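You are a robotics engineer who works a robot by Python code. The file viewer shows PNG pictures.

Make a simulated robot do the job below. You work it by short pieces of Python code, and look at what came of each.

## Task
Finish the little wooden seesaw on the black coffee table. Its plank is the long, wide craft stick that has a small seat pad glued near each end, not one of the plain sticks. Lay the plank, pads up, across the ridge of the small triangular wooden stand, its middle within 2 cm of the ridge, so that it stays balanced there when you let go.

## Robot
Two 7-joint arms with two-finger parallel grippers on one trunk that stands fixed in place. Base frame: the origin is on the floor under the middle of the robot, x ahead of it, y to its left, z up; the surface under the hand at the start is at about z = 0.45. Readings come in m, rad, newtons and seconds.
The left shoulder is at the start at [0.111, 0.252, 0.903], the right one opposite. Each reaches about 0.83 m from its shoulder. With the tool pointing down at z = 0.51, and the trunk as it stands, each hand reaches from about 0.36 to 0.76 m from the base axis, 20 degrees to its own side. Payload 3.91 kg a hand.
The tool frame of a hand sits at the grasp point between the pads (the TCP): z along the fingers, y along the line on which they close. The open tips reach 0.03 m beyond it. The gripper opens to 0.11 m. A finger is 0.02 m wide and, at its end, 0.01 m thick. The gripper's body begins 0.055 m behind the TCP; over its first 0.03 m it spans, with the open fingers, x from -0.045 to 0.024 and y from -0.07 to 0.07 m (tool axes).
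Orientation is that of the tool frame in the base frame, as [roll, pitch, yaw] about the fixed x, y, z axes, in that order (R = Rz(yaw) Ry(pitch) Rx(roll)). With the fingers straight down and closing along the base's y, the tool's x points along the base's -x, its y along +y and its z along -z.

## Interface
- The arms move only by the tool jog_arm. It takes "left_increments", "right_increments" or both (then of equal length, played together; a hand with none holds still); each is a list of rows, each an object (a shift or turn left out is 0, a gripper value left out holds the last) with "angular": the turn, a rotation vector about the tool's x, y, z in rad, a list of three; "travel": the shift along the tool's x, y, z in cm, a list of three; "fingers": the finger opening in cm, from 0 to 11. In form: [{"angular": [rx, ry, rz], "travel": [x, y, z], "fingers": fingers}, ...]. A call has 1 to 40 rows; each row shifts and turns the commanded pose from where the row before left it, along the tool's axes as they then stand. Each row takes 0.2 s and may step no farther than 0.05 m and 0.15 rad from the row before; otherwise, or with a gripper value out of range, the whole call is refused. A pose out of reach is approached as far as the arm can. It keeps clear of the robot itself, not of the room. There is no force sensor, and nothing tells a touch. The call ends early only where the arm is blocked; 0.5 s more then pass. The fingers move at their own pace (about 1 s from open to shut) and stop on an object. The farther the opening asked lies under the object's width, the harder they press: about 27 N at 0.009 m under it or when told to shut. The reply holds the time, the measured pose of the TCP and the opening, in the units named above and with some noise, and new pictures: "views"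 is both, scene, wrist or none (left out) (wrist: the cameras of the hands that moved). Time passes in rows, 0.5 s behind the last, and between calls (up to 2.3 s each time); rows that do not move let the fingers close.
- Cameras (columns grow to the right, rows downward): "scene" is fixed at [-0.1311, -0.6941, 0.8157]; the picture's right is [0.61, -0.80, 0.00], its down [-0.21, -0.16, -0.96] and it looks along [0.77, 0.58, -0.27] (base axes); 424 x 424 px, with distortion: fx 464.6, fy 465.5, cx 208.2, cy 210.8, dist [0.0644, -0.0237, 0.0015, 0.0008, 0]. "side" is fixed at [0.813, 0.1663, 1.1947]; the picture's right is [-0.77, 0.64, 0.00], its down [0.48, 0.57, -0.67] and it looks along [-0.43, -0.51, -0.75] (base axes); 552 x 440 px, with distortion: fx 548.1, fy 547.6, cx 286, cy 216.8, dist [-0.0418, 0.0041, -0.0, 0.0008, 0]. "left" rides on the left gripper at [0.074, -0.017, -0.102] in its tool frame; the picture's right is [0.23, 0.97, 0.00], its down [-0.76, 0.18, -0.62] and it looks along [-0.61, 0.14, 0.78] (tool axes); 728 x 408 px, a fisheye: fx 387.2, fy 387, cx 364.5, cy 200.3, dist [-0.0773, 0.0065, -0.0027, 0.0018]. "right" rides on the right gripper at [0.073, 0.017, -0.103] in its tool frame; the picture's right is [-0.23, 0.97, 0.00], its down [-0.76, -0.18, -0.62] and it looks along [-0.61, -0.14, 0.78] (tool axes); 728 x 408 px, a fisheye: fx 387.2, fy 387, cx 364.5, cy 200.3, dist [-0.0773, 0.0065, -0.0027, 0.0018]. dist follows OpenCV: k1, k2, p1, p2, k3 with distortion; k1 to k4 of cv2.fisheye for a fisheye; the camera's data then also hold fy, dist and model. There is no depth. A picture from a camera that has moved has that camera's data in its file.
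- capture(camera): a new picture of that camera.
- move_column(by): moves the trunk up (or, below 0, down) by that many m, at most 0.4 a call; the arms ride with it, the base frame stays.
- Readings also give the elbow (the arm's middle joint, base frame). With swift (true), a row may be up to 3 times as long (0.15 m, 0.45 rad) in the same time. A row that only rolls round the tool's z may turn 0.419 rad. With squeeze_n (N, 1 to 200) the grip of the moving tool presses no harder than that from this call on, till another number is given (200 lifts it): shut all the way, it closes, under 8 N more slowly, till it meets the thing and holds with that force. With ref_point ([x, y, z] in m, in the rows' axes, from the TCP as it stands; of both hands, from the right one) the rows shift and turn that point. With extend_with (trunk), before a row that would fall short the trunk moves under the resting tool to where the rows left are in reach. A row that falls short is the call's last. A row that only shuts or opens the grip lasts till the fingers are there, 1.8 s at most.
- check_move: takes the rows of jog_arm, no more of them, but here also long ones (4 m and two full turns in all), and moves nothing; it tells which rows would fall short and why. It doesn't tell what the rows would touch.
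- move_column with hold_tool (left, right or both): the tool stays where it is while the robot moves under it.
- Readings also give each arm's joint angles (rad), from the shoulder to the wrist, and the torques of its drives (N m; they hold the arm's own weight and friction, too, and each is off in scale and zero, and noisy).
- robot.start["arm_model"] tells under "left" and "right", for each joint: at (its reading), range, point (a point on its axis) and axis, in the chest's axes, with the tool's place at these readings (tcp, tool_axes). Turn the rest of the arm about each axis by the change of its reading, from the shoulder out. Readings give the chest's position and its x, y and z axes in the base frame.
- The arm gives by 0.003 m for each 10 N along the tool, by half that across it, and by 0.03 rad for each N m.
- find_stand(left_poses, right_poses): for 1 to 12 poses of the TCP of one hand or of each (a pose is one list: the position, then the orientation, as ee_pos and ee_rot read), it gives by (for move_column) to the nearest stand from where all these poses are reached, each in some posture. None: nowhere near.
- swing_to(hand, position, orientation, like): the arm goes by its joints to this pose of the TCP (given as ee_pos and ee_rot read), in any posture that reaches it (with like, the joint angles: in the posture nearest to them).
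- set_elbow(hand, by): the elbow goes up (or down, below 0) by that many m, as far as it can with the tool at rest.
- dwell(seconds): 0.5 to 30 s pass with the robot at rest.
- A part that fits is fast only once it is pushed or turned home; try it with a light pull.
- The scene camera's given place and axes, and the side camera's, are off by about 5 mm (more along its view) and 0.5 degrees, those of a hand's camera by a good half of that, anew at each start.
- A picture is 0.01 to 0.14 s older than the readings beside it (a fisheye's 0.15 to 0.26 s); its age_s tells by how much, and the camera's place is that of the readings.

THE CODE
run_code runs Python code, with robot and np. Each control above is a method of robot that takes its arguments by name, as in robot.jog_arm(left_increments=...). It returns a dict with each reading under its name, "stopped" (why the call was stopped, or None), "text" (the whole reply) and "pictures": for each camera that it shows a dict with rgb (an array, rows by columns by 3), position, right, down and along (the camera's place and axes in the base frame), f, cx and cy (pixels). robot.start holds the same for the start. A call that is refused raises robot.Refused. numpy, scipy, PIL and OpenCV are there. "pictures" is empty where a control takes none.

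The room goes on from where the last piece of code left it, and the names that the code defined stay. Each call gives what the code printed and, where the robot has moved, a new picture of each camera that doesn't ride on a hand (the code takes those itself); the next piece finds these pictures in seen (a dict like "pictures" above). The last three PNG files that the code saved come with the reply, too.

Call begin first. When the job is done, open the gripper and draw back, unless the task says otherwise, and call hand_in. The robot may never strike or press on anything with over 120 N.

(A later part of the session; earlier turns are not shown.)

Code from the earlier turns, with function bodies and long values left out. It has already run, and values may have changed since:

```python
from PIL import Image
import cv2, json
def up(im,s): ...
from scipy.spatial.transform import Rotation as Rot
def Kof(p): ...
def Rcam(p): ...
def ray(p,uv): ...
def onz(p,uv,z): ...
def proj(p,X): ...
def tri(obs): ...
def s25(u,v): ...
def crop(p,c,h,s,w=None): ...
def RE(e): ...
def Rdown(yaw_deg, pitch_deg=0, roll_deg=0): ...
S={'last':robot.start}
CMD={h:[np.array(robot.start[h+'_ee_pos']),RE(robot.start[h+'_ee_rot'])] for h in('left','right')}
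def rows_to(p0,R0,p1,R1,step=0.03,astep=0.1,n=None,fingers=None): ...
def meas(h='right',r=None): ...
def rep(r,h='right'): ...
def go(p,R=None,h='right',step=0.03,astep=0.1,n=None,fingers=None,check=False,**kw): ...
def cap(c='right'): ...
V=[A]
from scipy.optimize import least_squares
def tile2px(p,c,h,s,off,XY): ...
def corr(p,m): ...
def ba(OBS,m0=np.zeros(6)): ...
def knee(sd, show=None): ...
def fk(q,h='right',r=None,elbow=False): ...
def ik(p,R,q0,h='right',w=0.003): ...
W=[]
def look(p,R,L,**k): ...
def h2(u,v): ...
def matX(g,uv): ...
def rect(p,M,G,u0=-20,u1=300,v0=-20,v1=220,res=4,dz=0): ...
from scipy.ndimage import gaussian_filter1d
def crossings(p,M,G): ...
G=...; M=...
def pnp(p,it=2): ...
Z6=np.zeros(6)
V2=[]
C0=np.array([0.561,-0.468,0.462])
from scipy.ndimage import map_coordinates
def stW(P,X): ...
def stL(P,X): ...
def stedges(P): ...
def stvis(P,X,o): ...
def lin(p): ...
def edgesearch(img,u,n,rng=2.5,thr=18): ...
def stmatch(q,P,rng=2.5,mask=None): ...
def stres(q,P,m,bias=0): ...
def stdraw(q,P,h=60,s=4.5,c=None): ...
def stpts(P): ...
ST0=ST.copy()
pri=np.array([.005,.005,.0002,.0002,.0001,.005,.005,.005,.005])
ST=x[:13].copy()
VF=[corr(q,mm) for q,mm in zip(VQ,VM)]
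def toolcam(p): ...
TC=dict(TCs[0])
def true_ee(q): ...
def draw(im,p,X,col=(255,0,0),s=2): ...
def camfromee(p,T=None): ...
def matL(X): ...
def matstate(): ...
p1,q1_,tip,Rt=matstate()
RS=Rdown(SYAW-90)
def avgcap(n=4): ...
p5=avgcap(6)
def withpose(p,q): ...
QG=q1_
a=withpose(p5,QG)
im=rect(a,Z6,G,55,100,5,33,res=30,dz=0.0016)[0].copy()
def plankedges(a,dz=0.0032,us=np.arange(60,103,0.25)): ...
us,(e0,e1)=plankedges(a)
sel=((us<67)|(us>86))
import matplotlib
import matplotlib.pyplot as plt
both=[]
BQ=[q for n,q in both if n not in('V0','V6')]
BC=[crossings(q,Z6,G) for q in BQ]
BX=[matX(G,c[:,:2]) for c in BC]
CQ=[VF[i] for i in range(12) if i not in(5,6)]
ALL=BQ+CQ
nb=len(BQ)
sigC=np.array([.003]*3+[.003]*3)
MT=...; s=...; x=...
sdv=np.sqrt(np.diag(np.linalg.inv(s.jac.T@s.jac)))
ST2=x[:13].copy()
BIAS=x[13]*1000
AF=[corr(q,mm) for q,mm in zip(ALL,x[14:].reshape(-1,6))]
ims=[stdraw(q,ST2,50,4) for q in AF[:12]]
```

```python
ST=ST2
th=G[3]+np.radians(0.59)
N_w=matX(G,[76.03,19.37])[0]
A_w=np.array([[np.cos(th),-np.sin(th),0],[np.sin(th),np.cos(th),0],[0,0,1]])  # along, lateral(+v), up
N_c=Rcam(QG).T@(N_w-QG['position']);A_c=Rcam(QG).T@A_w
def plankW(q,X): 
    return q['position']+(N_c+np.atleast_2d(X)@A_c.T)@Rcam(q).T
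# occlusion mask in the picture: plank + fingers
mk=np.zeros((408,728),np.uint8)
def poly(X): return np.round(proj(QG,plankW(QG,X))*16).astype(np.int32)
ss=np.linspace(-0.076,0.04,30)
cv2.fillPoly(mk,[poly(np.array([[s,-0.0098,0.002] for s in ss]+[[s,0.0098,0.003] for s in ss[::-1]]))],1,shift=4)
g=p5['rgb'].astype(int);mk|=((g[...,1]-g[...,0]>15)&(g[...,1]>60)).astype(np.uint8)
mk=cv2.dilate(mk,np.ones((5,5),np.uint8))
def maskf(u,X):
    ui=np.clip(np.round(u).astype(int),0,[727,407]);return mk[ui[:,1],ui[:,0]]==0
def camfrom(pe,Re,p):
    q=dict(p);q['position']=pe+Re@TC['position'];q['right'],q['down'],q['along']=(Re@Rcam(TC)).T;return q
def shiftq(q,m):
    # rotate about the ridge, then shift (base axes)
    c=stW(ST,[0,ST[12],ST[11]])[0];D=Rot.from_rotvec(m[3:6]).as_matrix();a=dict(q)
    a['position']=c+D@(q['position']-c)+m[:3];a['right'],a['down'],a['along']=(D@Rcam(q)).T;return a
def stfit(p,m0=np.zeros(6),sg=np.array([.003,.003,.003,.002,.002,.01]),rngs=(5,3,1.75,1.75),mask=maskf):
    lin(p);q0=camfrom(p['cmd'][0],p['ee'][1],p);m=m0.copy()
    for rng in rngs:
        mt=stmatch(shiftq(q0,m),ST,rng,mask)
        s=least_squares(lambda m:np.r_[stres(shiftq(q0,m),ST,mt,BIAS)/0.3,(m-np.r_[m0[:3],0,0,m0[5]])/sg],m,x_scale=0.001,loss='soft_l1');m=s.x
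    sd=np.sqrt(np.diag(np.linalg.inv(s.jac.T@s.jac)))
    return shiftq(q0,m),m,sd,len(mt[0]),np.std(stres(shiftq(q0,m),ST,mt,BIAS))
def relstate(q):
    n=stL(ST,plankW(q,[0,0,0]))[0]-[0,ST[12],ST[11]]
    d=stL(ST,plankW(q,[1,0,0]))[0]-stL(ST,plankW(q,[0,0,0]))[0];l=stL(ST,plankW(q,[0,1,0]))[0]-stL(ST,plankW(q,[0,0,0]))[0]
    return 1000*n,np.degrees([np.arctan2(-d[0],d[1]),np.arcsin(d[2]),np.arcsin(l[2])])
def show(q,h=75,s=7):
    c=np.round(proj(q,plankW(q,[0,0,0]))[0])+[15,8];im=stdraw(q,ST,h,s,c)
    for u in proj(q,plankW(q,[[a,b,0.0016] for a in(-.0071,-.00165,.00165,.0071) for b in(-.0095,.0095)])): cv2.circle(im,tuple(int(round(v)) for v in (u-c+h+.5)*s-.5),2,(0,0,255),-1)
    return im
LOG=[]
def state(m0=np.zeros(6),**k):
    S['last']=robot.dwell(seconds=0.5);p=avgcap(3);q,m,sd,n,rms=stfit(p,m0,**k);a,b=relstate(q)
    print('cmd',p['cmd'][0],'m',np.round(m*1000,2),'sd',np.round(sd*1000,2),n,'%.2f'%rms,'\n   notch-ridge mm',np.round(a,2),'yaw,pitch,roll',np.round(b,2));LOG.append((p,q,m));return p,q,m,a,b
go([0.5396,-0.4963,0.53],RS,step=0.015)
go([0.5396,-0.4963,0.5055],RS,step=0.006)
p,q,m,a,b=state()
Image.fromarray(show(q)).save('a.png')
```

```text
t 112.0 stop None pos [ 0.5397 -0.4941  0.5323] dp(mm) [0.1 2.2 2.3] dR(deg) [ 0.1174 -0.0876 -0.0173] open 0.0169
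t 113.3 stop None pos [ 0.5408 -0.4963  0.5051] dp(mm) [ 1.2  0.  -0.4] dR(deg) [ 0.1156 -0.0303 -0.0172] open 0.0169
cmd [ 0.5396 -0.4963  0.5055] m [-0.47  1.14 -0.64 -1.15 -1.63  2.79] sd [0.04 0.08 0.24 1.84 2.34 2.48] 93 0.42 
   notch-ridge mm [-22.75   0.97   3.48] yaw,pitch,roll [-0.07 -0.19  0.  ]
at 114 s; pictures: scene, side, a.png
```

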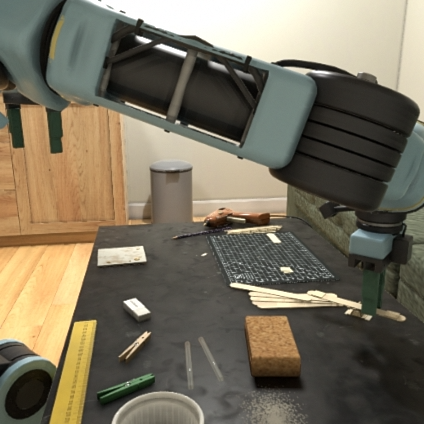

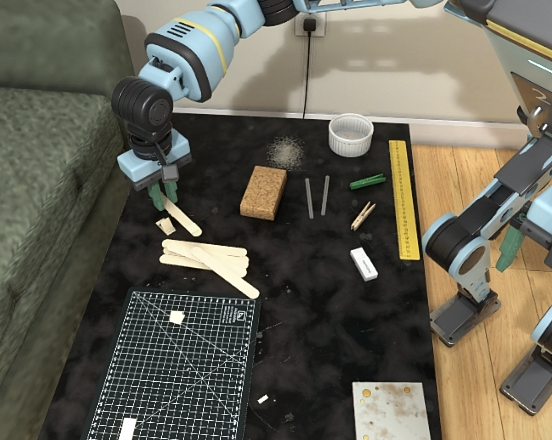

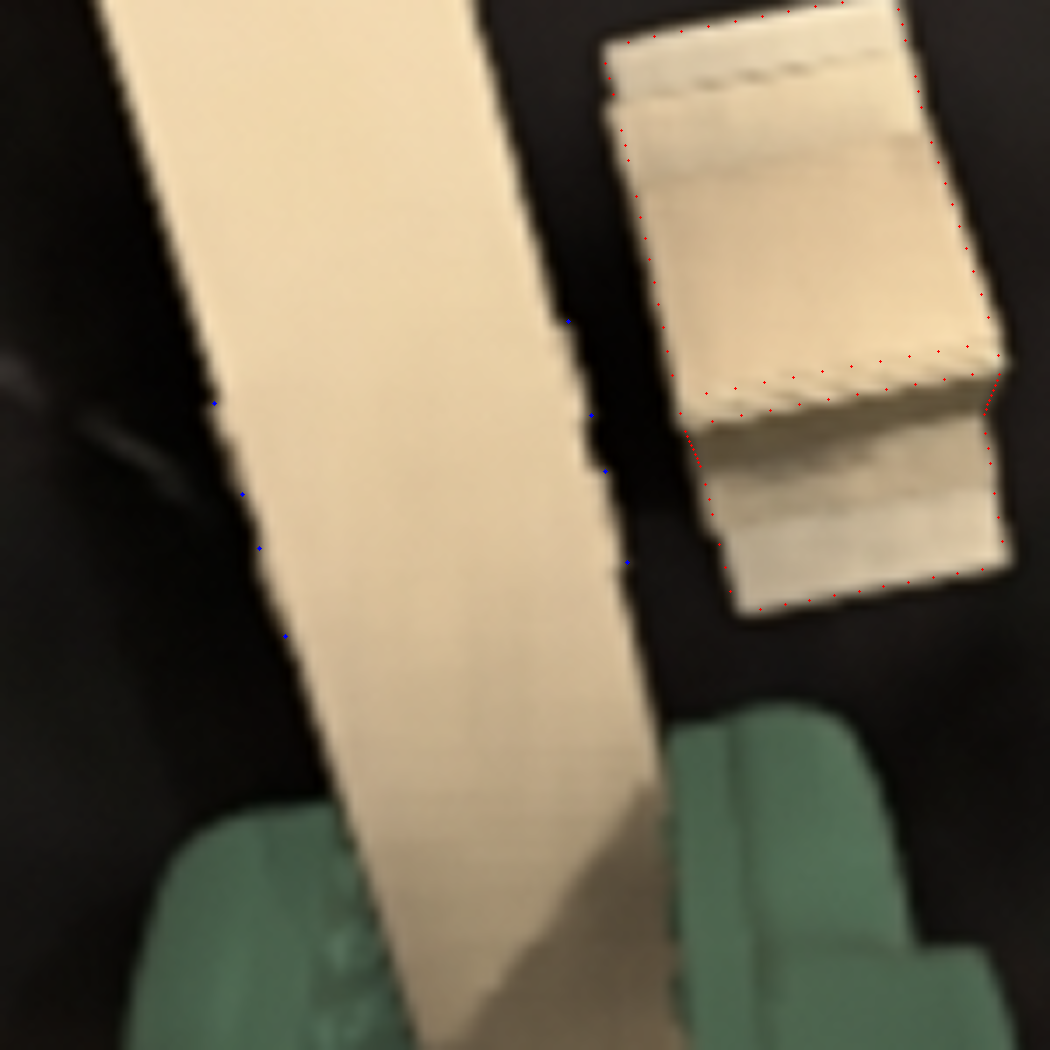

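```python
def nudge(d,n=None,step=0.003):
    c,s=np.cos(ST[3]),np.sin(ST[3]);d=np.array(d)*0.001
    go(CMD['right'][0]+[c*d[0]-s*d[1],s*d[0]+c*d[1],d[2]],step=step,n=n)
nudge([6,-0.97,0]);p,q,m,a,b=state(m)
nudge([8,-a[1],0]);p,q,m,a,b=state(m,sg=np.array([.001,.001,.0005,.002,.002,.003]),rngs=(3,2,1.75))
Image.fromarray(show(q)).save('a.png')
Image.fromarray(up(p['rgb'],2)).save('b.png')
```

```text
t 114.7 stop None pos [ 0.5462 -0.4977  0.5062] dp(mm) [ 0.5729 -0.6162  0.7   ] dR(deg) [ 0.1156 -0.0303 -0.0172] open 0.0169
cmd [ 0.5456 -0.4971  0.5055] m [-0.82  0.51  0.22 -0.65 -1.62  2.74] sd [0.05 0.09 0.29 1.71 2.58 2.82] 61 0.31 
   notch-ridge mm [-17.11  -0.6    4.35] yaw,pitch,roll [-0.07 -0.16  0.  ]
t 116.1 stop None pos [ 0.5539 -0.4962  0.5062] dp(mm) [0.2954 0.0333 0.7   ] dR(deg) [ 0.1156 -0.0303 -0.0172] open 0.0169
cmd [ 0.5536 -0.4962  0.5055] m [-0.88  0.53  0.31 -0.46 -2.69  1.98] sd [0.05 0.11 0.33 1.87 3.16 2.2 ] 45 0.25 
   notch-ridge mm [-9.15  0.05  4.44] yaw,pitch,roll [-0.12 -0.15 -0.12]
at 117 s; pictures: scene, side, a.png, b.png
```

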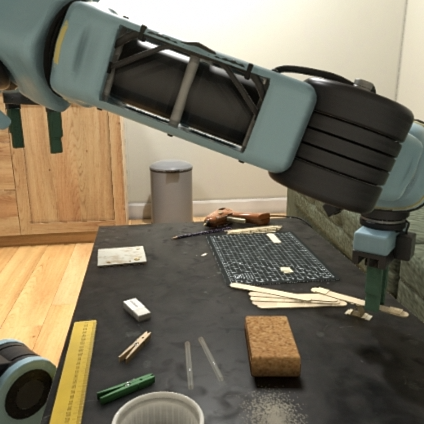

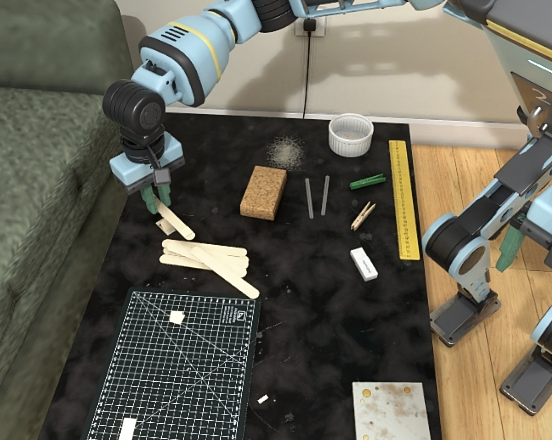

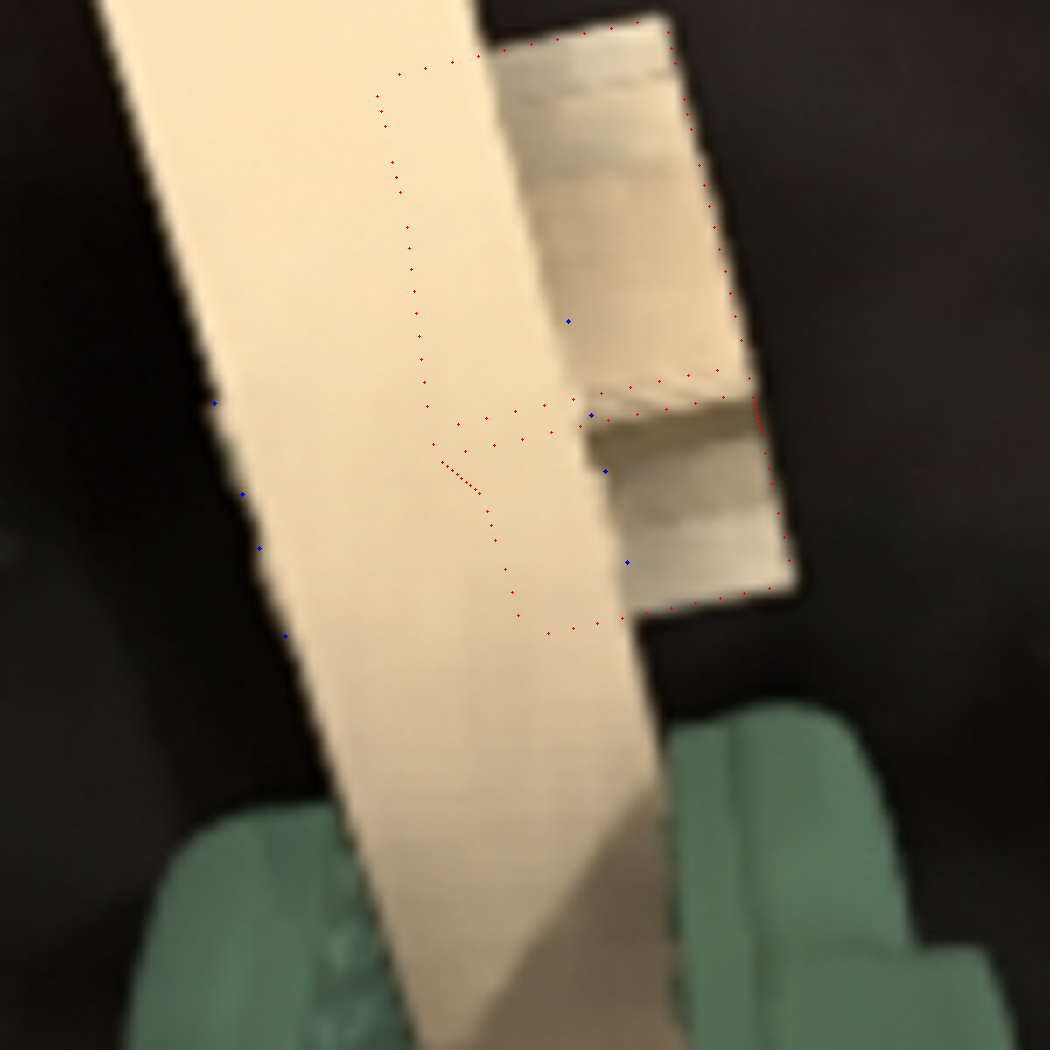

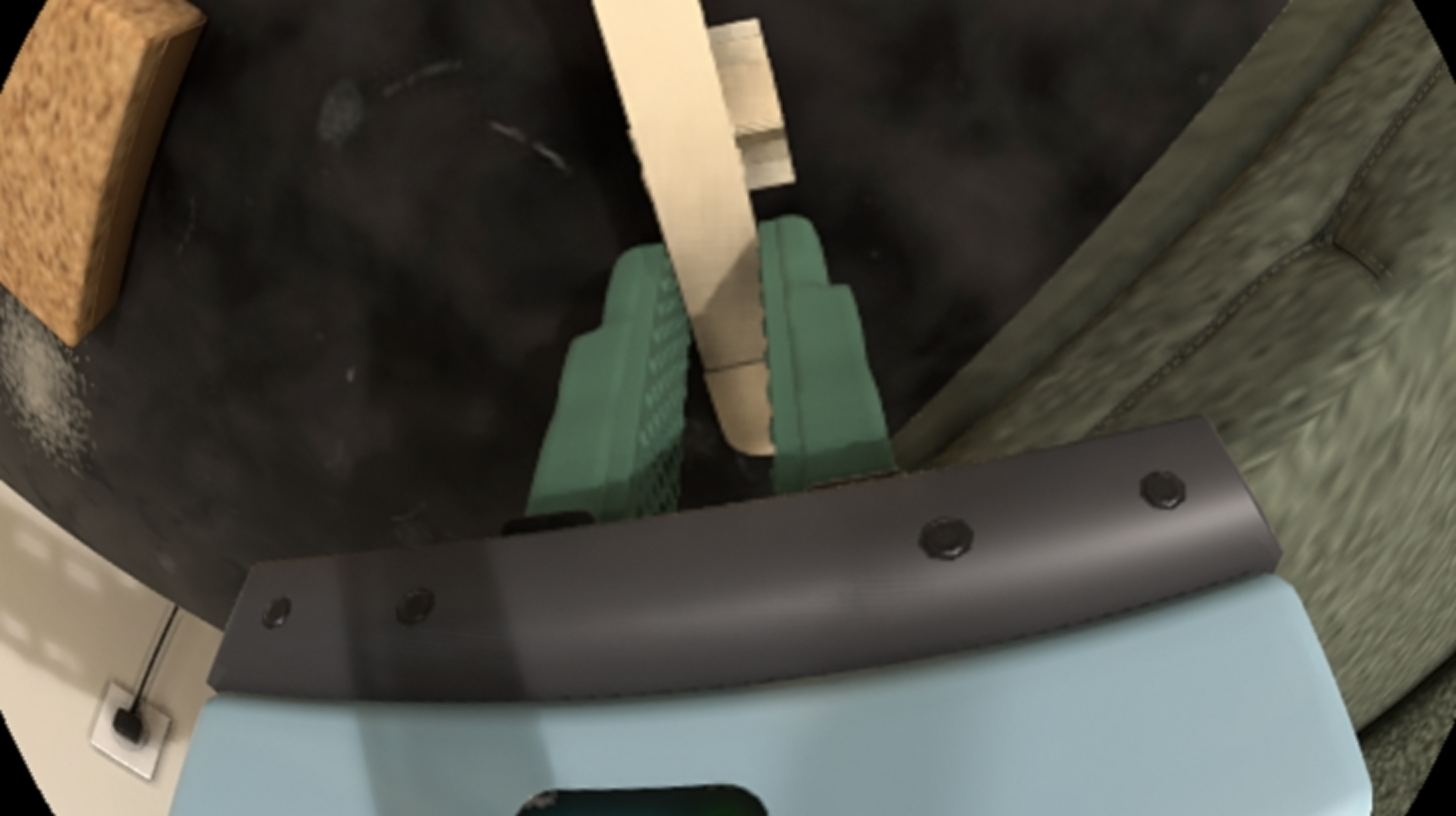

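```python
def stedges(P):
    L1,w,L2,o2,t,b,a,H,o3=P[4:13];E=[];h=w/2
    for sg_ in(-1,1):
        E.append(([-h,sg_*L1/2,0],[h-0.0004,sg_*L1/2,0],28))
        E.append(([-h,o3+sg_*a/2,H],[h-0.0004,o3+sg_*a/2,H],28))
        for r in(-h,h):
            E.append(([r,sg_*L1/2,0],[r,o2+sg_*L2/2,0],3))
            E.append(([r,o2+sg_*L2/2,t],[r,o3+sg_*b/2,t],3))
            E.append(([r,o3+sg_*b/2,t],[r,o3+sg_*a/2,H],9 if sg_>0 else 2))
    A=np.array([e[0] for e in E],float);B=np.array([e[1] for e in E],float)
    idx=np.concatenate([[i]*e[2] for i,e in enumerate(E)]);fr=np.concatenate([(np.arange(e[2])+1)/(e[2]+1) for e in E])
    return A[idx]+fr[:,None]*(B-A)[idx],(B-A)[idx]/np.linalg.norm(B-A,axis=1)[idx,None],idx
SG=np.array([.0005,.0005,.0002,.001,.001,.001])
nudge([4,0,-1]);p,q,m,a,b=state(m,sg=SG,rngs=(2.5,1.75))
im0=show(q,60,6)
nudge([-1.5-a[0],-a[1],-1.2]);p,q,m,a,b=state(m,sg=SG,rngs=(2.5,1.75))
Image.fromarray(np.hstack([im0,show(q,60,6)])).save('a.png')
```

```text
t 117.3 stop None pos [ 0.5581 -0.496   0.5056] dp(mm) [0.4973 0.1095 1.1   ] dR(deg) [ 0.1156 -0.0303 -0.0172] open 0.0169
cmd [ 0.5576 -0.4961  0.5045] m [-0.83  1.08  0.23  0.08 -0.83  1.96] sd [0.05 0.07 0.19 0.97 1.45 0.96] 39 0.35 
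   notch-ridge mm [-5.11  0.61  3.38] yaw,pitch,roll [-0.12 -0.12  0.05]
t 118.5 stop None pos [ 0.5622 -0.496   0.5046] dp(mm) [0.975  0.6085 1.3   ] dR(deg) [0.0562 0.0358 0.0974] open 0.0169
cmd [ 0.5612 -0.4966  0.5033] m [-1.18  1.18  0.24 -0.   -0.65  1.91] sd [0.05 0.14 0.2  1.   1.3  0.97] 22 0.59 
   notch-ridge mm [-1.84  0.12  2.19] yaw,pitch,roll [-0.07 -0.12  0.  ]
at 119 s; pictures: scene, side, a.png
```

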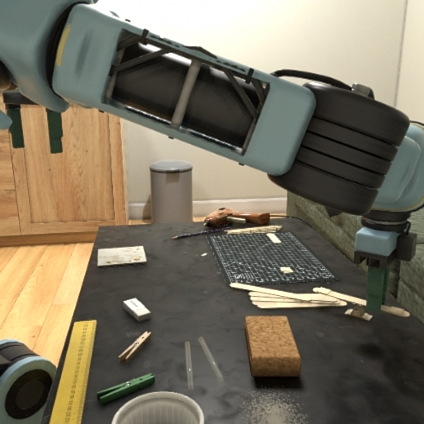

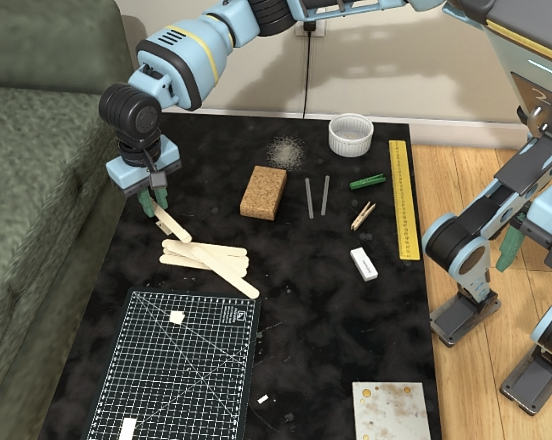

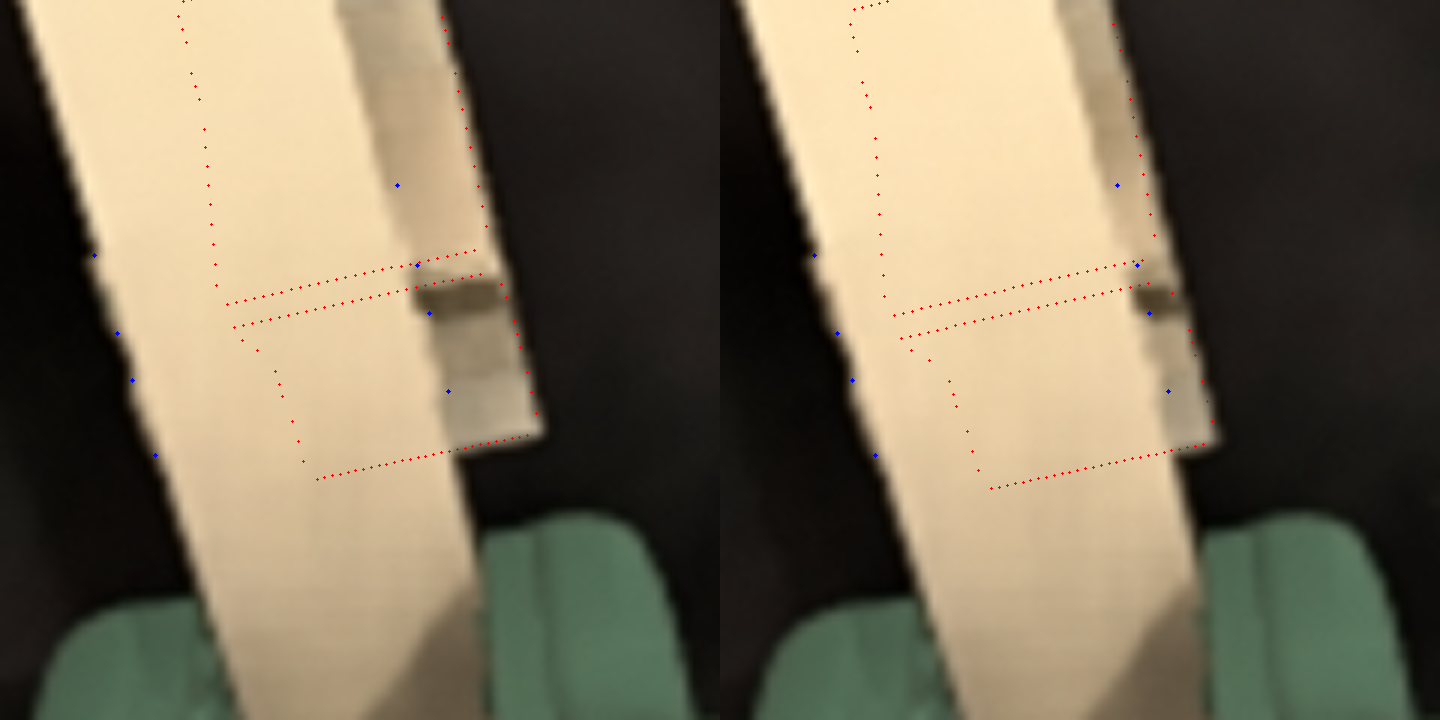

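```python
def inhand(p):
    out=[]
    # pad step line and near end, measured along the plank's axis in the picture
    for s0,z,rng in[(-0.0487,0.004,3),(-0.0763,0.0032,4)]:
        X=np.array([[s0,b,z] for b in(-0.001,0.0,0.001,0.002)]);u=proj(QG,plankW(QG,X));n=proj(QG,plankW(QG,X+[0.001,0,0]))-u;n/=np.linalg.norm(n,axis=1)[:,None]
        if s0>-0.06:
            ts=np.arange(-rng,rng+.01,.1);pts=u[:,None]+n[:,None]*ts[None,:,None];pr=map_coordinates(lin(p),[pts[...,1],pts[...,0]],order=3).mean(0);out.append(ts[np.argmin(pr)])
        else: out.append(edgesearch(lin(p),u,n,rng)[0].mean())
    X=np.array([[s,0.0089,0.0032] for s in np.linspace(0.012,0.024,8)]);u=proj(QG,plankW(QG,X));n=proj(QG,plankW(QG,X+[0,0.001,0]))-u;n/=np.linalg.norm(n,axis=1)[:,None]
    out.append(edgesearch(lin(p),u,n,3)[0].mean())
    return np.round(out,2)
print(inhand(p5),inhand(p))
ims=[]
for dz in [-0.8,-0.7]:
    nudge([0.15,-a[1]*0.6,dz],n=2);p,q,m,a,b=state(m,sg=SG,rngs=(2.5,1.75));print('   inhand',inhand(p));ims.append(show(q,66,6))
Image.fromarray(np.hstack(ims)).save('a.png')
```

```text
[ 1.3   1.1  -0.04] [ 1.3   1.06 -0.02]
t 119.5 stop None pos [ 0.5615 -0.4948  0.5029] dp(mm) [0.1228 1.8748 0.4   ] dR(deg) [ 0.1174 -0.0876  0.04  ] open 0.0169
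cmd [ 0.5614 -0.4967  0.5025] m [-0.58  0.56  0.26 -0.03 -0.13  1.67] sd [0.05 0.75 0.2  1.   1.01 0.98] 14 0.32 
   notch-ridge mm [-1.1  -0.6   1.41] yaw,pitch,roll [-0.08 -0.12  0.03]
   inhand [ 1.3   1.04 -0.02]
t 120.8 stop None pos [ 0.5622 -0.495   0.5018] dp(mm) [0.684  1.3117 0.    ] dR(deg) [ 0.1174 -0.0876  0.04  ] open 0.0169
cmd [ 0.5615 -0.4963  0.5018] m [-0.61  0.55  0.26 -0.01 -0.01  1.44] sd [0.06 0.5  0.2  1.   1.   0.99] 9 0.17 
   notch-ridge mm [-0.98 -0.24  0.71] yaw,pitch,roll [-0.09 -0.12  0.04]
   inhand [ 1.3   1.02 -0.02]
at 121 s; pictures: scene, side, a.png
```

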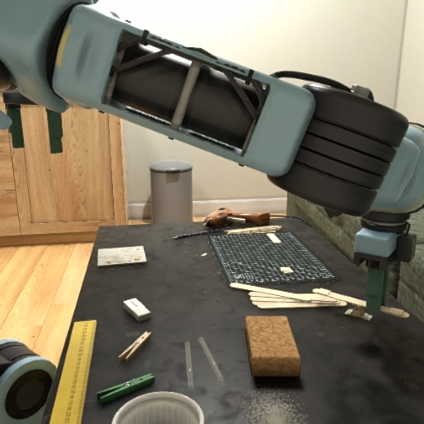

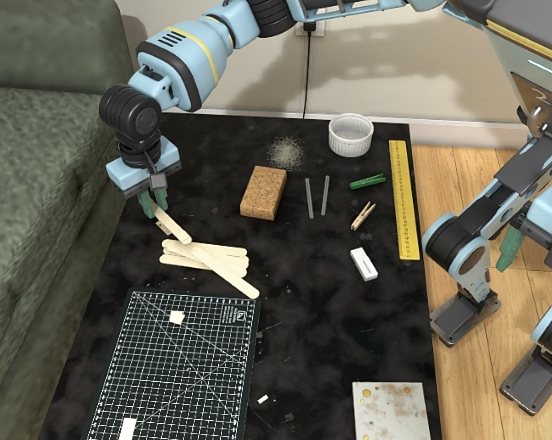

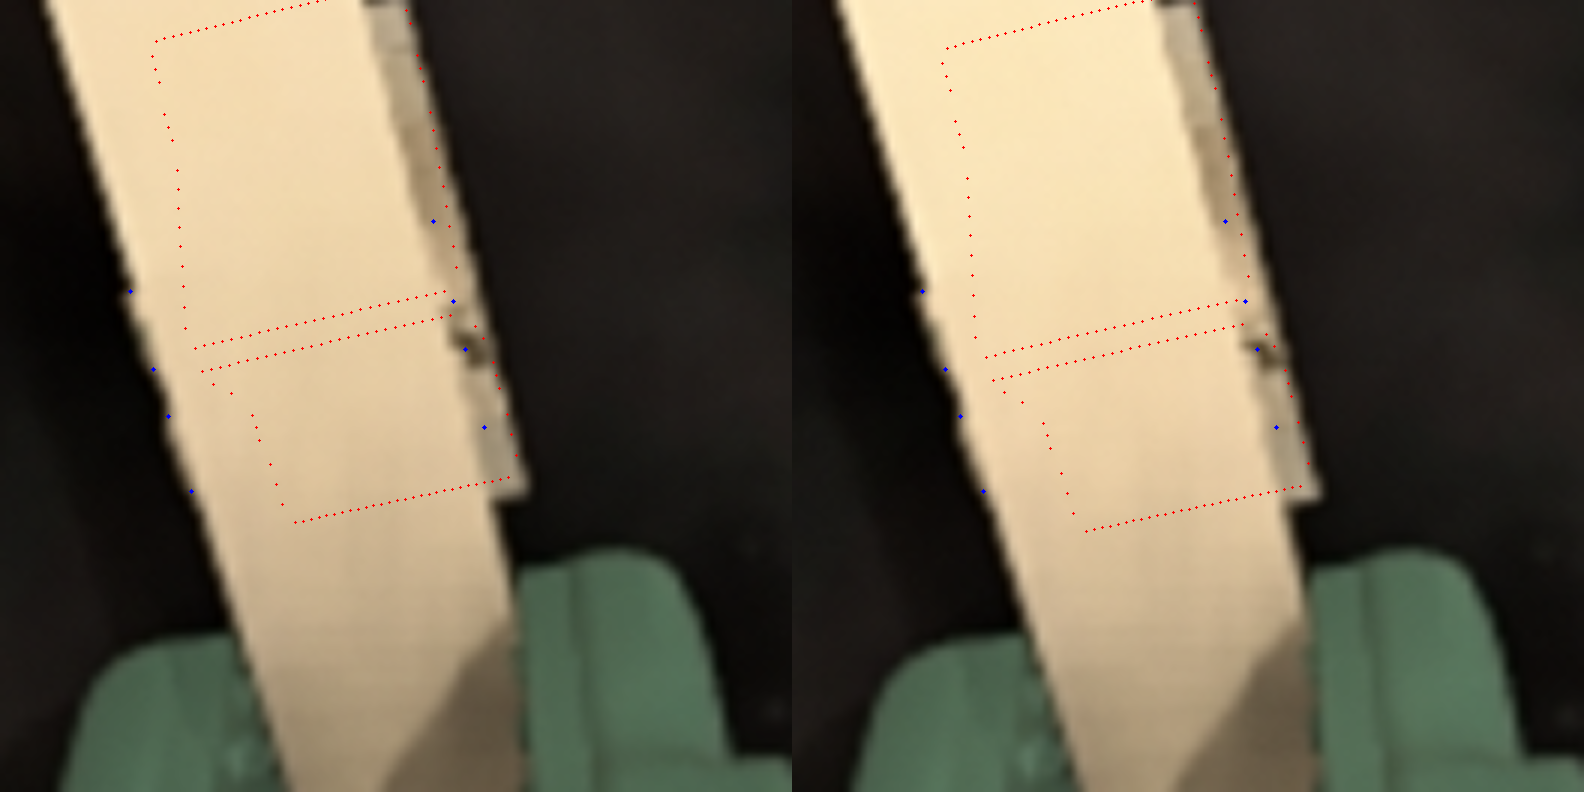

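```python
def prof_edge(img,u0,n,rng=5,sign=0):
    ts=np.arange(-rng,rng+.01,.1);pts=u0[:,None]+n[:,None]*ts[None,:,None]
    pr=map_coordinates(img,[pts[...,1],pts[...,0]],order=3,mode='nearest').mean(0);g=gaussian_filter1d(pr,4,order=1)*sign;k=np.argmax(g[5:-5])+5;return ts[k],g[k]*10
def sliver(p,q):
    L1,w,L2,o2,t,b_,a_,H,o3=ST[4:13];out=[]
    for s0,z,sgn,rs,bs in[(L1/2,0,-1,(0.6,0.9,1.2),1),(-L1/2,0,1,(0.6,0.9,1.2),1),(o3-a_/2,H,1,(0.3,0.5),1)]:
        X=np.array([[w/2-r*0.001,s0,z] for r in rs]);u=proj(q,stW(ST,X));n=proj(q,stW(ST,X+[0,0.001,0]))-u;k=np.linalg.norm(n,axis=1).mean();n/=k
        d,g=prof_edge(lin(p),u,n,5,sgn);out.append((d+sgn*BIAS*bs)/k)
    return np.array(out)   # mm by which the stand appears further along +s than the pose says
for p_,q_,m_ in LOG:
    print(np.round(relstate(q_)[0],2),np.round(sliver(p_,q_),2))
# table / cork features
ref,qref,_=LOG[2]
def hp(p):
    g=lin(p).astype(np.float32);g=np.log(g+10);return cv2.GaussianBlur(g,(0,0),0.8)-cv2.GaussianBlur(g,(0,0),4)
ZT=ST[2]-0.0016
FE=[((265,72),ZT,26),((210,40),ZT,24),((170,55),ZT,20),((176,187),ZT,12),((25,200),ZT,20),((25,60),0.478,22),((28,115),0.478,18),((55,22),0.478,18)]
def track(p,q):
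    A_=hp(ref);B_=hp(p);obs=[]
    for c,z,h in FE:
        X0=onz(qref,c,z);uu,vv=np.meshgrid(np.arange(-h,h+1)+c[0],np.arange(-h,h+1)+c[1]);uv=np.c_[uu.ravel(),vv.ravel()].astype(float)
        nn=cv2.fisheye.undistortPoints(uv.reshape(-1,1,2),Kof(qref),qref['dist']).reshape(-1,2);d=np.c_[nn,np.ones(len(nn))]@Rcam(qref).T
        X=qref['position']+d*((z-qref['position'][2])/d[:,2])[:,None];u=proj(q,X)
        T=map_coordinates(A_,[uv[:,1],uv[:,0]],order=1,mode='nearest')
        def f(dd):
            I=map_coordinates(B_,[u[:,1]+dd[1],u[:,0]+dd[0]],order=1,mode='nearest');return I/I.std()-T/T.std()
        best=min([(i,j) for i in range(-3,4) for j in range(-3,4)],key=lambda dd:(f(dd)**2).mean())
        s=least_squares(f,np.array(best)+0.13,diff_step=None);cc=1-(s.fun**2).mean()/2
        obs.append((X0,proj(q,X0)[0]+s.x,s.jac.T@s.jac/len(uv),cc))
    return obs
def tfit(p,m0):
    q0=camfrom(p['cmd'][0],ref['ee'][1],p);mr=LOG[2][2];obs=track(p,shiftq(q0,np.r_[m0[:3],mr[3:]]))
    def f(t):
        q=shiftq(q0,np.r_[t[:3],mr[3:]+t[3:]]);return np.concatenate([np.linalg.cholesky(H/np.trace(H)*2+1e-6*np.eye(2)).T@(proj(q,X)[0]-u)/0.2*(cc>0.6) for X,u,H,cc in obs]+[t[3:]/0.0007])
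    s=least_squares(f,np.r_[m0[:3],0,0,0],x_scale=0.001,loss='soft_l1');m=np.r_[s.x[:3],mr[3:]+s.x[3:]]
    return shiftq(q0,m),m,[round(o[3],2) for o in obs]
for p_,q_,m_ in LOG[1:]:
    qt,mt_,cc=tfit(p_,m_);print(np.round(relstate(qt)[0],2),'sliver',np.round(sliver(p_,qt),2),np.round(mt_*1000,2),cc)
```

```text
[-22.75   0.97   3.48] [-0.11  0.17  0.1 ]
[-17.11  -0.6    4.35] [ 0.03  0.02 -0.11]
[-9.15  0.05  4.44] [ 0.03 -0.08 -0.07]
[-5.11  0.61  3.38] [ 0.03  0.07 -0.23]
[-1.84  0.12  2.19] [ 0.03  0.07 -0.15]
[-1.1  -0.6   1.41] [-1.17 -1.39 -1.17]
[-0.98 -0.24  0.71] [-0.95 -1.   -1.08]
[-17.02  -0.62   4.49] sliver [-0.06 -0.13 -0.23] [-0.75  0.49  0.38 -0.28 -2.83  2.14] [np.float32(0.7), np.float32(0.99), np.float32(0.99), np.float32(0.83), np.float32(0.99), np.float32(0.93), np.float32(1.0), np.float32(0.94)]
[-9.15  0.05  4.44] sliver [ 0.03 -0.08 -0.07] [-0.88  0.53  0.31 -0.46 -2.69  1.98] [np.float32(1.0), np.float32(1.0), np.float32(1.0), np.float32(1.0), np.float32(1.0), np.float32(1.0), np.float32(1.0), np.float32(1.0)]
[-5.06  0.65  3.36] sliver [ 0.07  0.07 -0.19] [-0.81  1.12  0.22 -0.49 -2.7   1.85] [np.float32(0.99), np.float32(0.99), np.float32(0.99), np.float32(0.93), np.float32(0.99), np.float32(0.73), np.float32(1.0), np.float32(0.99)]
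[-1.82  0.05  1.84] sliver [-0.02  0.12 -0.15] [-1.18  1.11 -0.11 -0.41 -2.73  2.1 ] [np.float32(0.99), np.float32(0.99), np.float32(0.99), np.float32(0.94), np.float32(0.97), np.float32(0.82), np.float32(0.99), np.float32(0.99)]
[-1.17  0.46  0.79] sliver [-0.02 -0.08  0.06] [-0.7   1.61 -0.36 -0.43 -2.68  1.98] [np.float32(0.99), np.float32(0.99), np.float32(0.99), np.float32(0.94), np.float32(0.96), np.float32(0.78), np.float32(0.99), np.float32(0.99)]
[-1.13  0.52 -0.2 ] sliver [-0.02  0.12 -0.02] [-0.8   1.3  -0.65 -0.38 -2.7   2.03] [np.float32(0.99), np.float32(0.99), np.float32(0.99), np.float32(0.94), np.float32(0.96), np.float32(0.58), np.float32(0.99), np.float32(0.99)]
at 121 s; pictures: none, as the robot has not moved
```

```python
m=mt_
def state2(m0):
    S['last']=robot.dwell(seconds=0.5);p=avgcap(3);q,m,cc=tfit(p,m0);a,b=relstate(q)
    print('   cmd',p['cmd'][0],'notch-ridge',np.round(a,2),np.round(b,2),'sliver',np.round(sliver(p,q),2),'inhand',inhand(p),'cc',np.round(min(cc),2));LOG.append((p,q,m));return p,q,m,a,b
nudge([0,-0.5,0],n=2);p,q,m,a,b=state2(m)
Image.fromarray(show(q,66,7)).save('a.png')
```

```text
t 121.8 stop None pos [ 0.5621 -0.4949  0.5018] dp(mm) [0.5685 1.9115 0.    ] dR(deg) [ 0.1174 -0.0876  0.04  ] open 0.0169
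   cmd [ 0.5615 -0.4968  0.5018] notch-ridge [-1.1   0.61 -0.18] [-0.11 -0.15 -0.11] sliver [-0.02  0.17  0.06] inhand [ 1.3   1.07 -0.02] cc 0.59
at 122 s; pictures: scene, side, a.png
```

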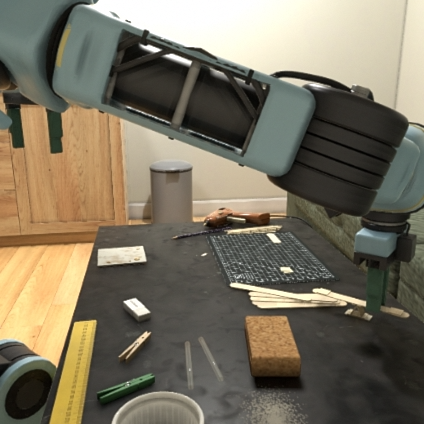

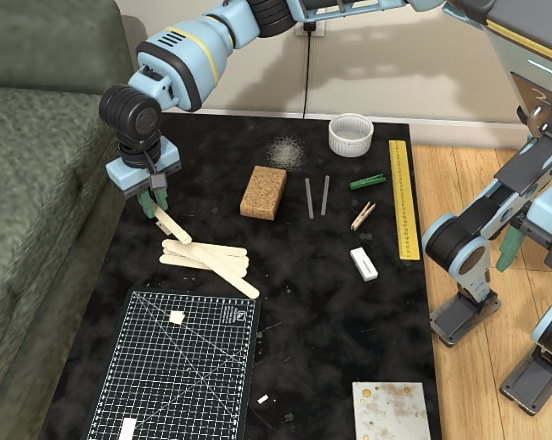

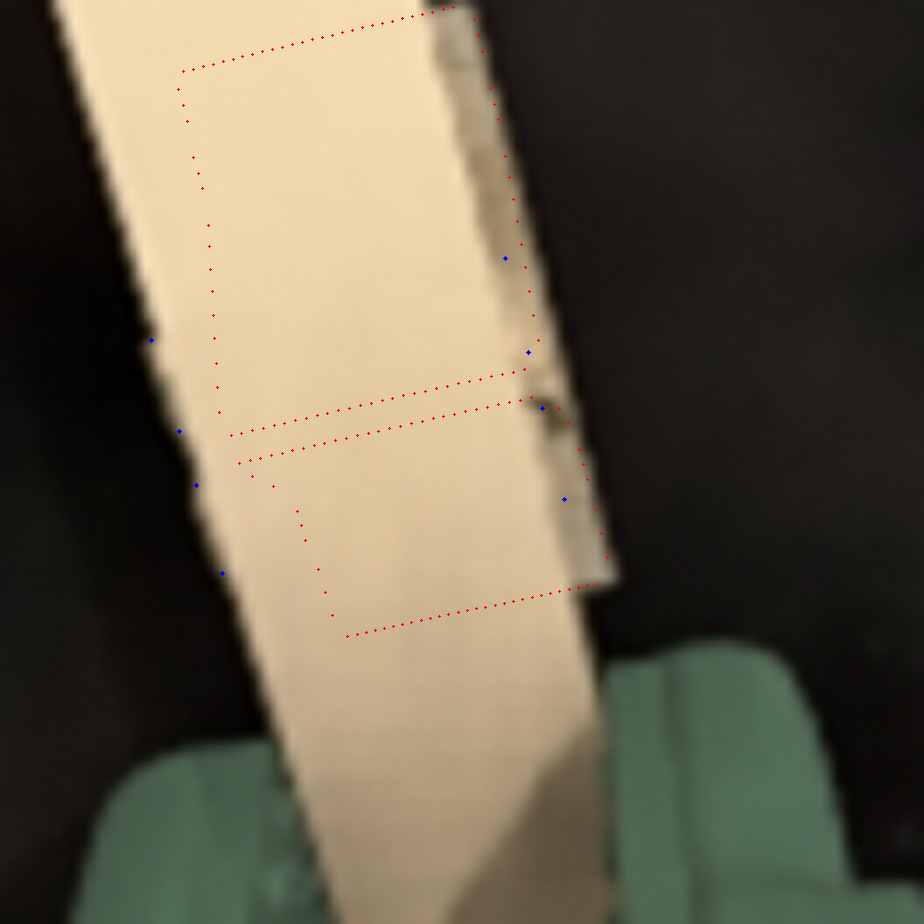

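```python
for i in range(5):
    if abs(a[1])<0.22: break
    nudge([0,-0.3*np.sign(a[1]),0],n=1);p,q,m,a,b=state2(m)
Image.fromarray(show(q,66,7)).save('a.png')
```

```text
t 122.6 stop None pos [ 0.5621 -0.4949  0.5018] dp(mm) [0.5593 2.2113 0.    ] dR(deg) [ 0.1174 -0.0876  0.04  ] open 0.0169
   cmd [ 0.5615 -0.4971  0.5018] notch-ridge [-1.68  0.21 -0.22] [-0.1  -0.14 -0.11] sliver [-0.06 -0.08  0.14] inhand [ 1.3   1.06 -0.02] cc 0.64
at 123 s; pictures: scene, side, a.png
```

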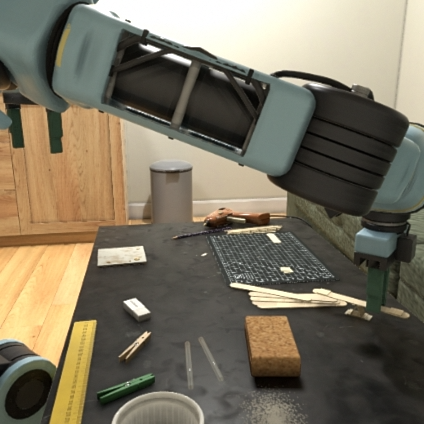

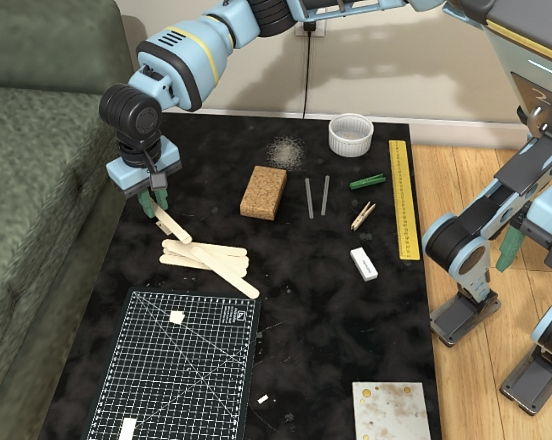

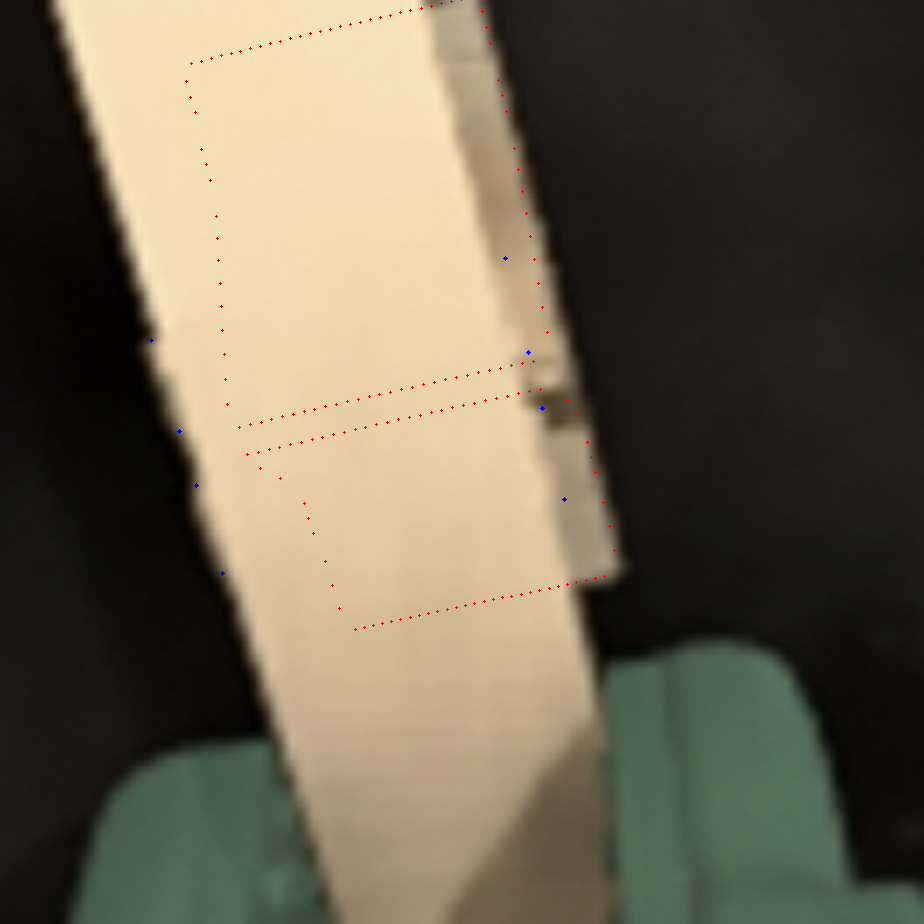

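```python
ih0=inhand(p5)
for i in range(3):
    nudge([0.1,-0.5*a[1],-0.5],n=2);p,q,m,a,b=state2(m)
    if np.abs(inhand(p)-ih0)[:2].max()>0.25 or a[2]<-1.3 or abs(a[1])>0.6: break
Image.fromarray(show(q,66,7)).save('a.png')
```

```text
t 123.6 stop None pos [ 0.5612 -0.4962  0.5021] dp(mm) [-0.444   1.0149  0.8   ] dR(deg) [ 0.1174 -0.0876  0.04  ] open 0.0169
   cmd [ 0.5616 -0.4972  0.5013] notch-ridge [-1.39 -0.83 -0.22] [-0.12 -0.15 -0.11] sliver [ 0.07  0.16 -0.19] inhand [ 1.3   1.03 -0.02] cc 0.52
at 124 s; pictures: scene, side, a.png
```

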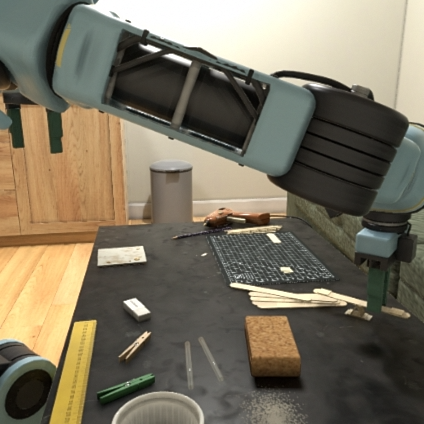

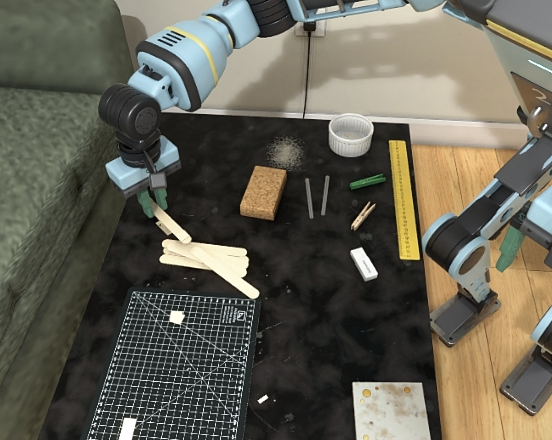

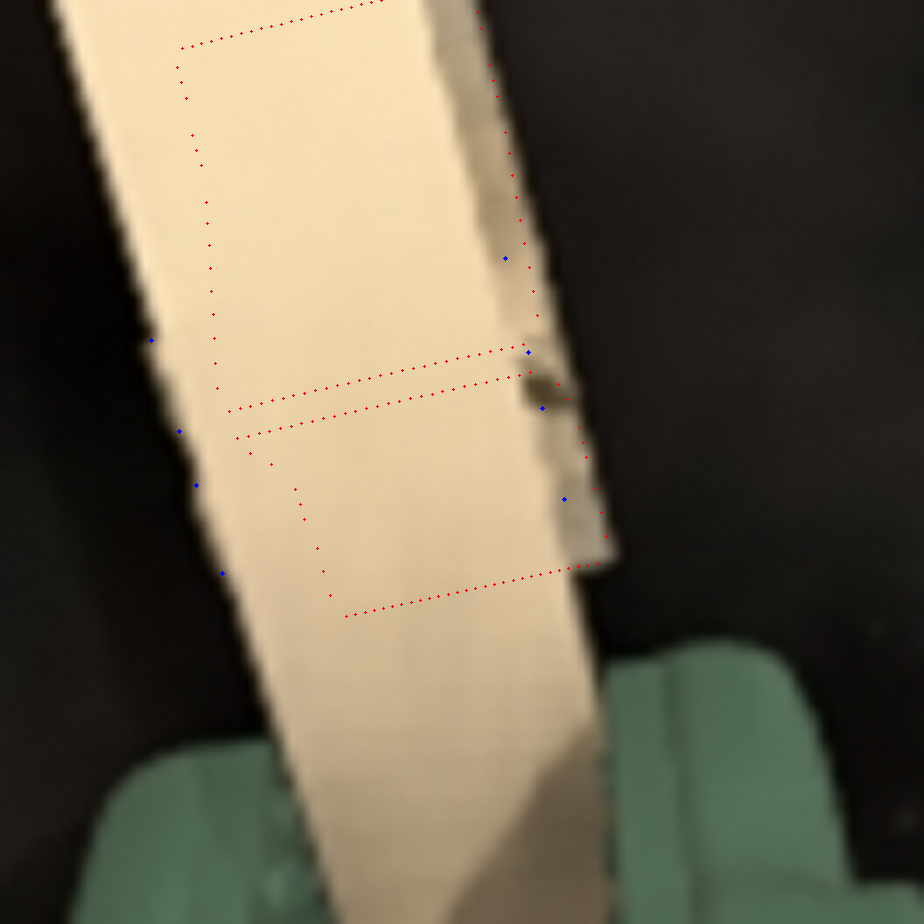

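```python
p,q,m,a,b=state2(m)
for i in range(5):
    if abs(a[1])<0.3: break
    nudge([0,-0.35*np.sign(a[1]),0],n=1);p,q,m,a,b=state2(m)
Image.fromarray(show(q,66,7)).save('a.png')
```

```text
cmd [ 0.5616 -0.4972  0.5013] notch-ridge [-1.31 -0.68 -0.2 ] [-0.11 -0.14 -0.11] sliver [ 0.03 -0.13 -0.06] inhand [ 1.3   1.05 -0.01] cc 0.52
t 124.9 stop None pos [ 0.5614 -0.496   0.5022] dp(mm) [-0.2332  0.8651  0.9   ] dR(deg) [ 0.1174 -0.0876  0.04  ] open 0.0169
   cmd [ 0.5616 -0.4969  0.5013] notch-ridge [-1.35 -0.71 -0.22] [-0.11 -0.15 -0.11] sliver [ 0.03  0.02 -0.11] inhand [ 1.3   1.06 -0.02] cc 0.53
t 125.7 stop None pos [ 0.5614 -0.496   0.5022] dp(mm) [-0.2223  0.5152  0.9   ] dR(deg) [ 0.1174 -0.0876  0.04  ] open 0.0169
   cmd [ 0.5616 -0.4965  0.5013] notch-ridge [-1.35 -0.74 -0.21] [-0.11 -0.15 -0.11] sliver [ 0.03  0.07 -0.11] inhand [ 1.3   1.07 -0.02] cc 0.52
t 126.6 stop None pos [ 0.5626 -0.4957  0.5015] dp(mm) [0.9885 0.4654 0.2   ] dR(deg) [ 0.1174 -0.0876  0.04  ] open 0.0169
   cmd [ 0.5616 -0.4962  0.5013] notch-ridge [-1.13  0.68 -0.21] [-0.11 -0.15 -0.11] sliver [0.03 0.12 0.14] inhand [ 1.3   1.06 -0.01] cc 0.59
t 127.4 stop None pos [ 0.5626 -0.4957  0.5015] dp(mm) [0.9777 0.8152 0.2   ] dR(deg) [ 0.1174 -0.0876  0.04  ] open 0.0169
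   cmd [ 0.5616 -0.4965  0.5013] notch-ridge [-1.12  0.68 -0.22] [-0.11 -0.15 -0.11] sliver [0.03 0.17 0.14] inhand [ 1.3   1.04 -0.02] cc 0.59
t 128.7 stop None pos [ 0.5612 -0.4964  0.5025] dp(mm) [-0.4332  0.4651  1.2   ] dR(deg) [ 0.1211 -0.2021  0.0399] open 0.0169
   cmd [ 0.5616 -0.4969  0.5013] notch-ridge [-1.37 -0.04  0.15] [-0.11 -0.14 -0.11] sliver [ 0.16  0.12 -0.11] inhand [ 1.3   1.08 -0.01] cc 0.66
at 129 s; pictures: scene, side, a.png
```

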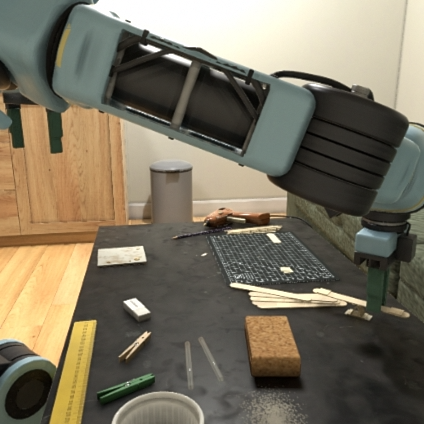

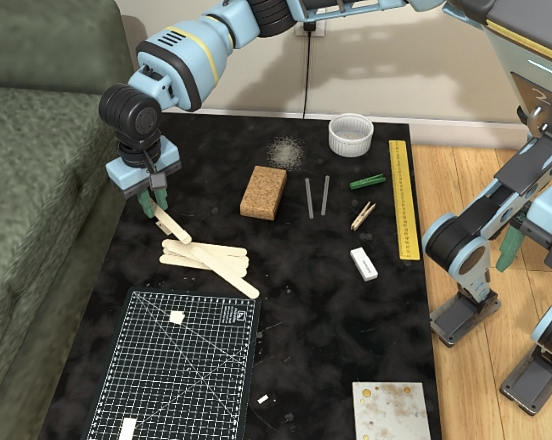

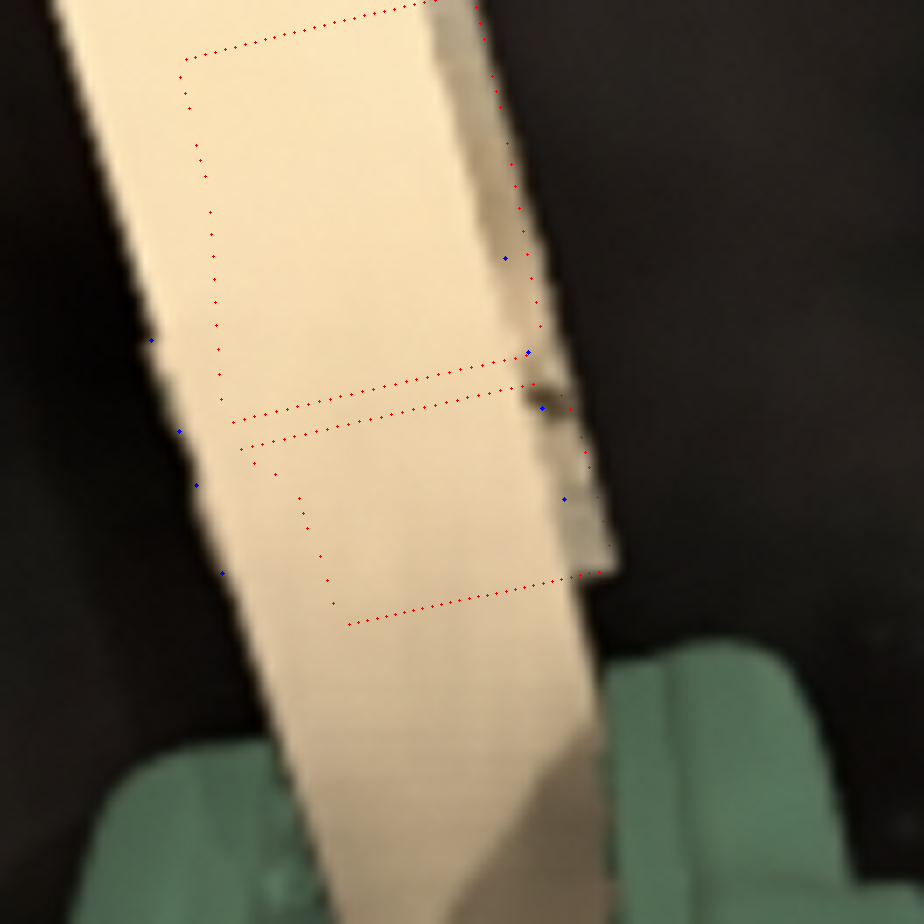

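```python
nudge([0,0.15,-1.0],n=3);p,q,m,a,b=state2(m)
Image.fromarray(show(q,66,7)).save('a.png')
```

```text
t 130.0 stop None pos [ 0.5612 -0.4967  0.5007] dp(mm) [-0.4285  0.0151  0.4   ] dR(deg) [ 0.1174 -0.0876  0.04  ] open 0.0169
   cmd [ 0.5616 -0.4967  0.5003] notch-ridge [-1.39  0.05 -0.93] [-0.11 -0.15 -0.11] sliver [-0.06 -0.03  0.06] inhand [ 1.3   1.06 -0.02] cc 0.5
at 131 s; pictures: scene, side, a.png
```

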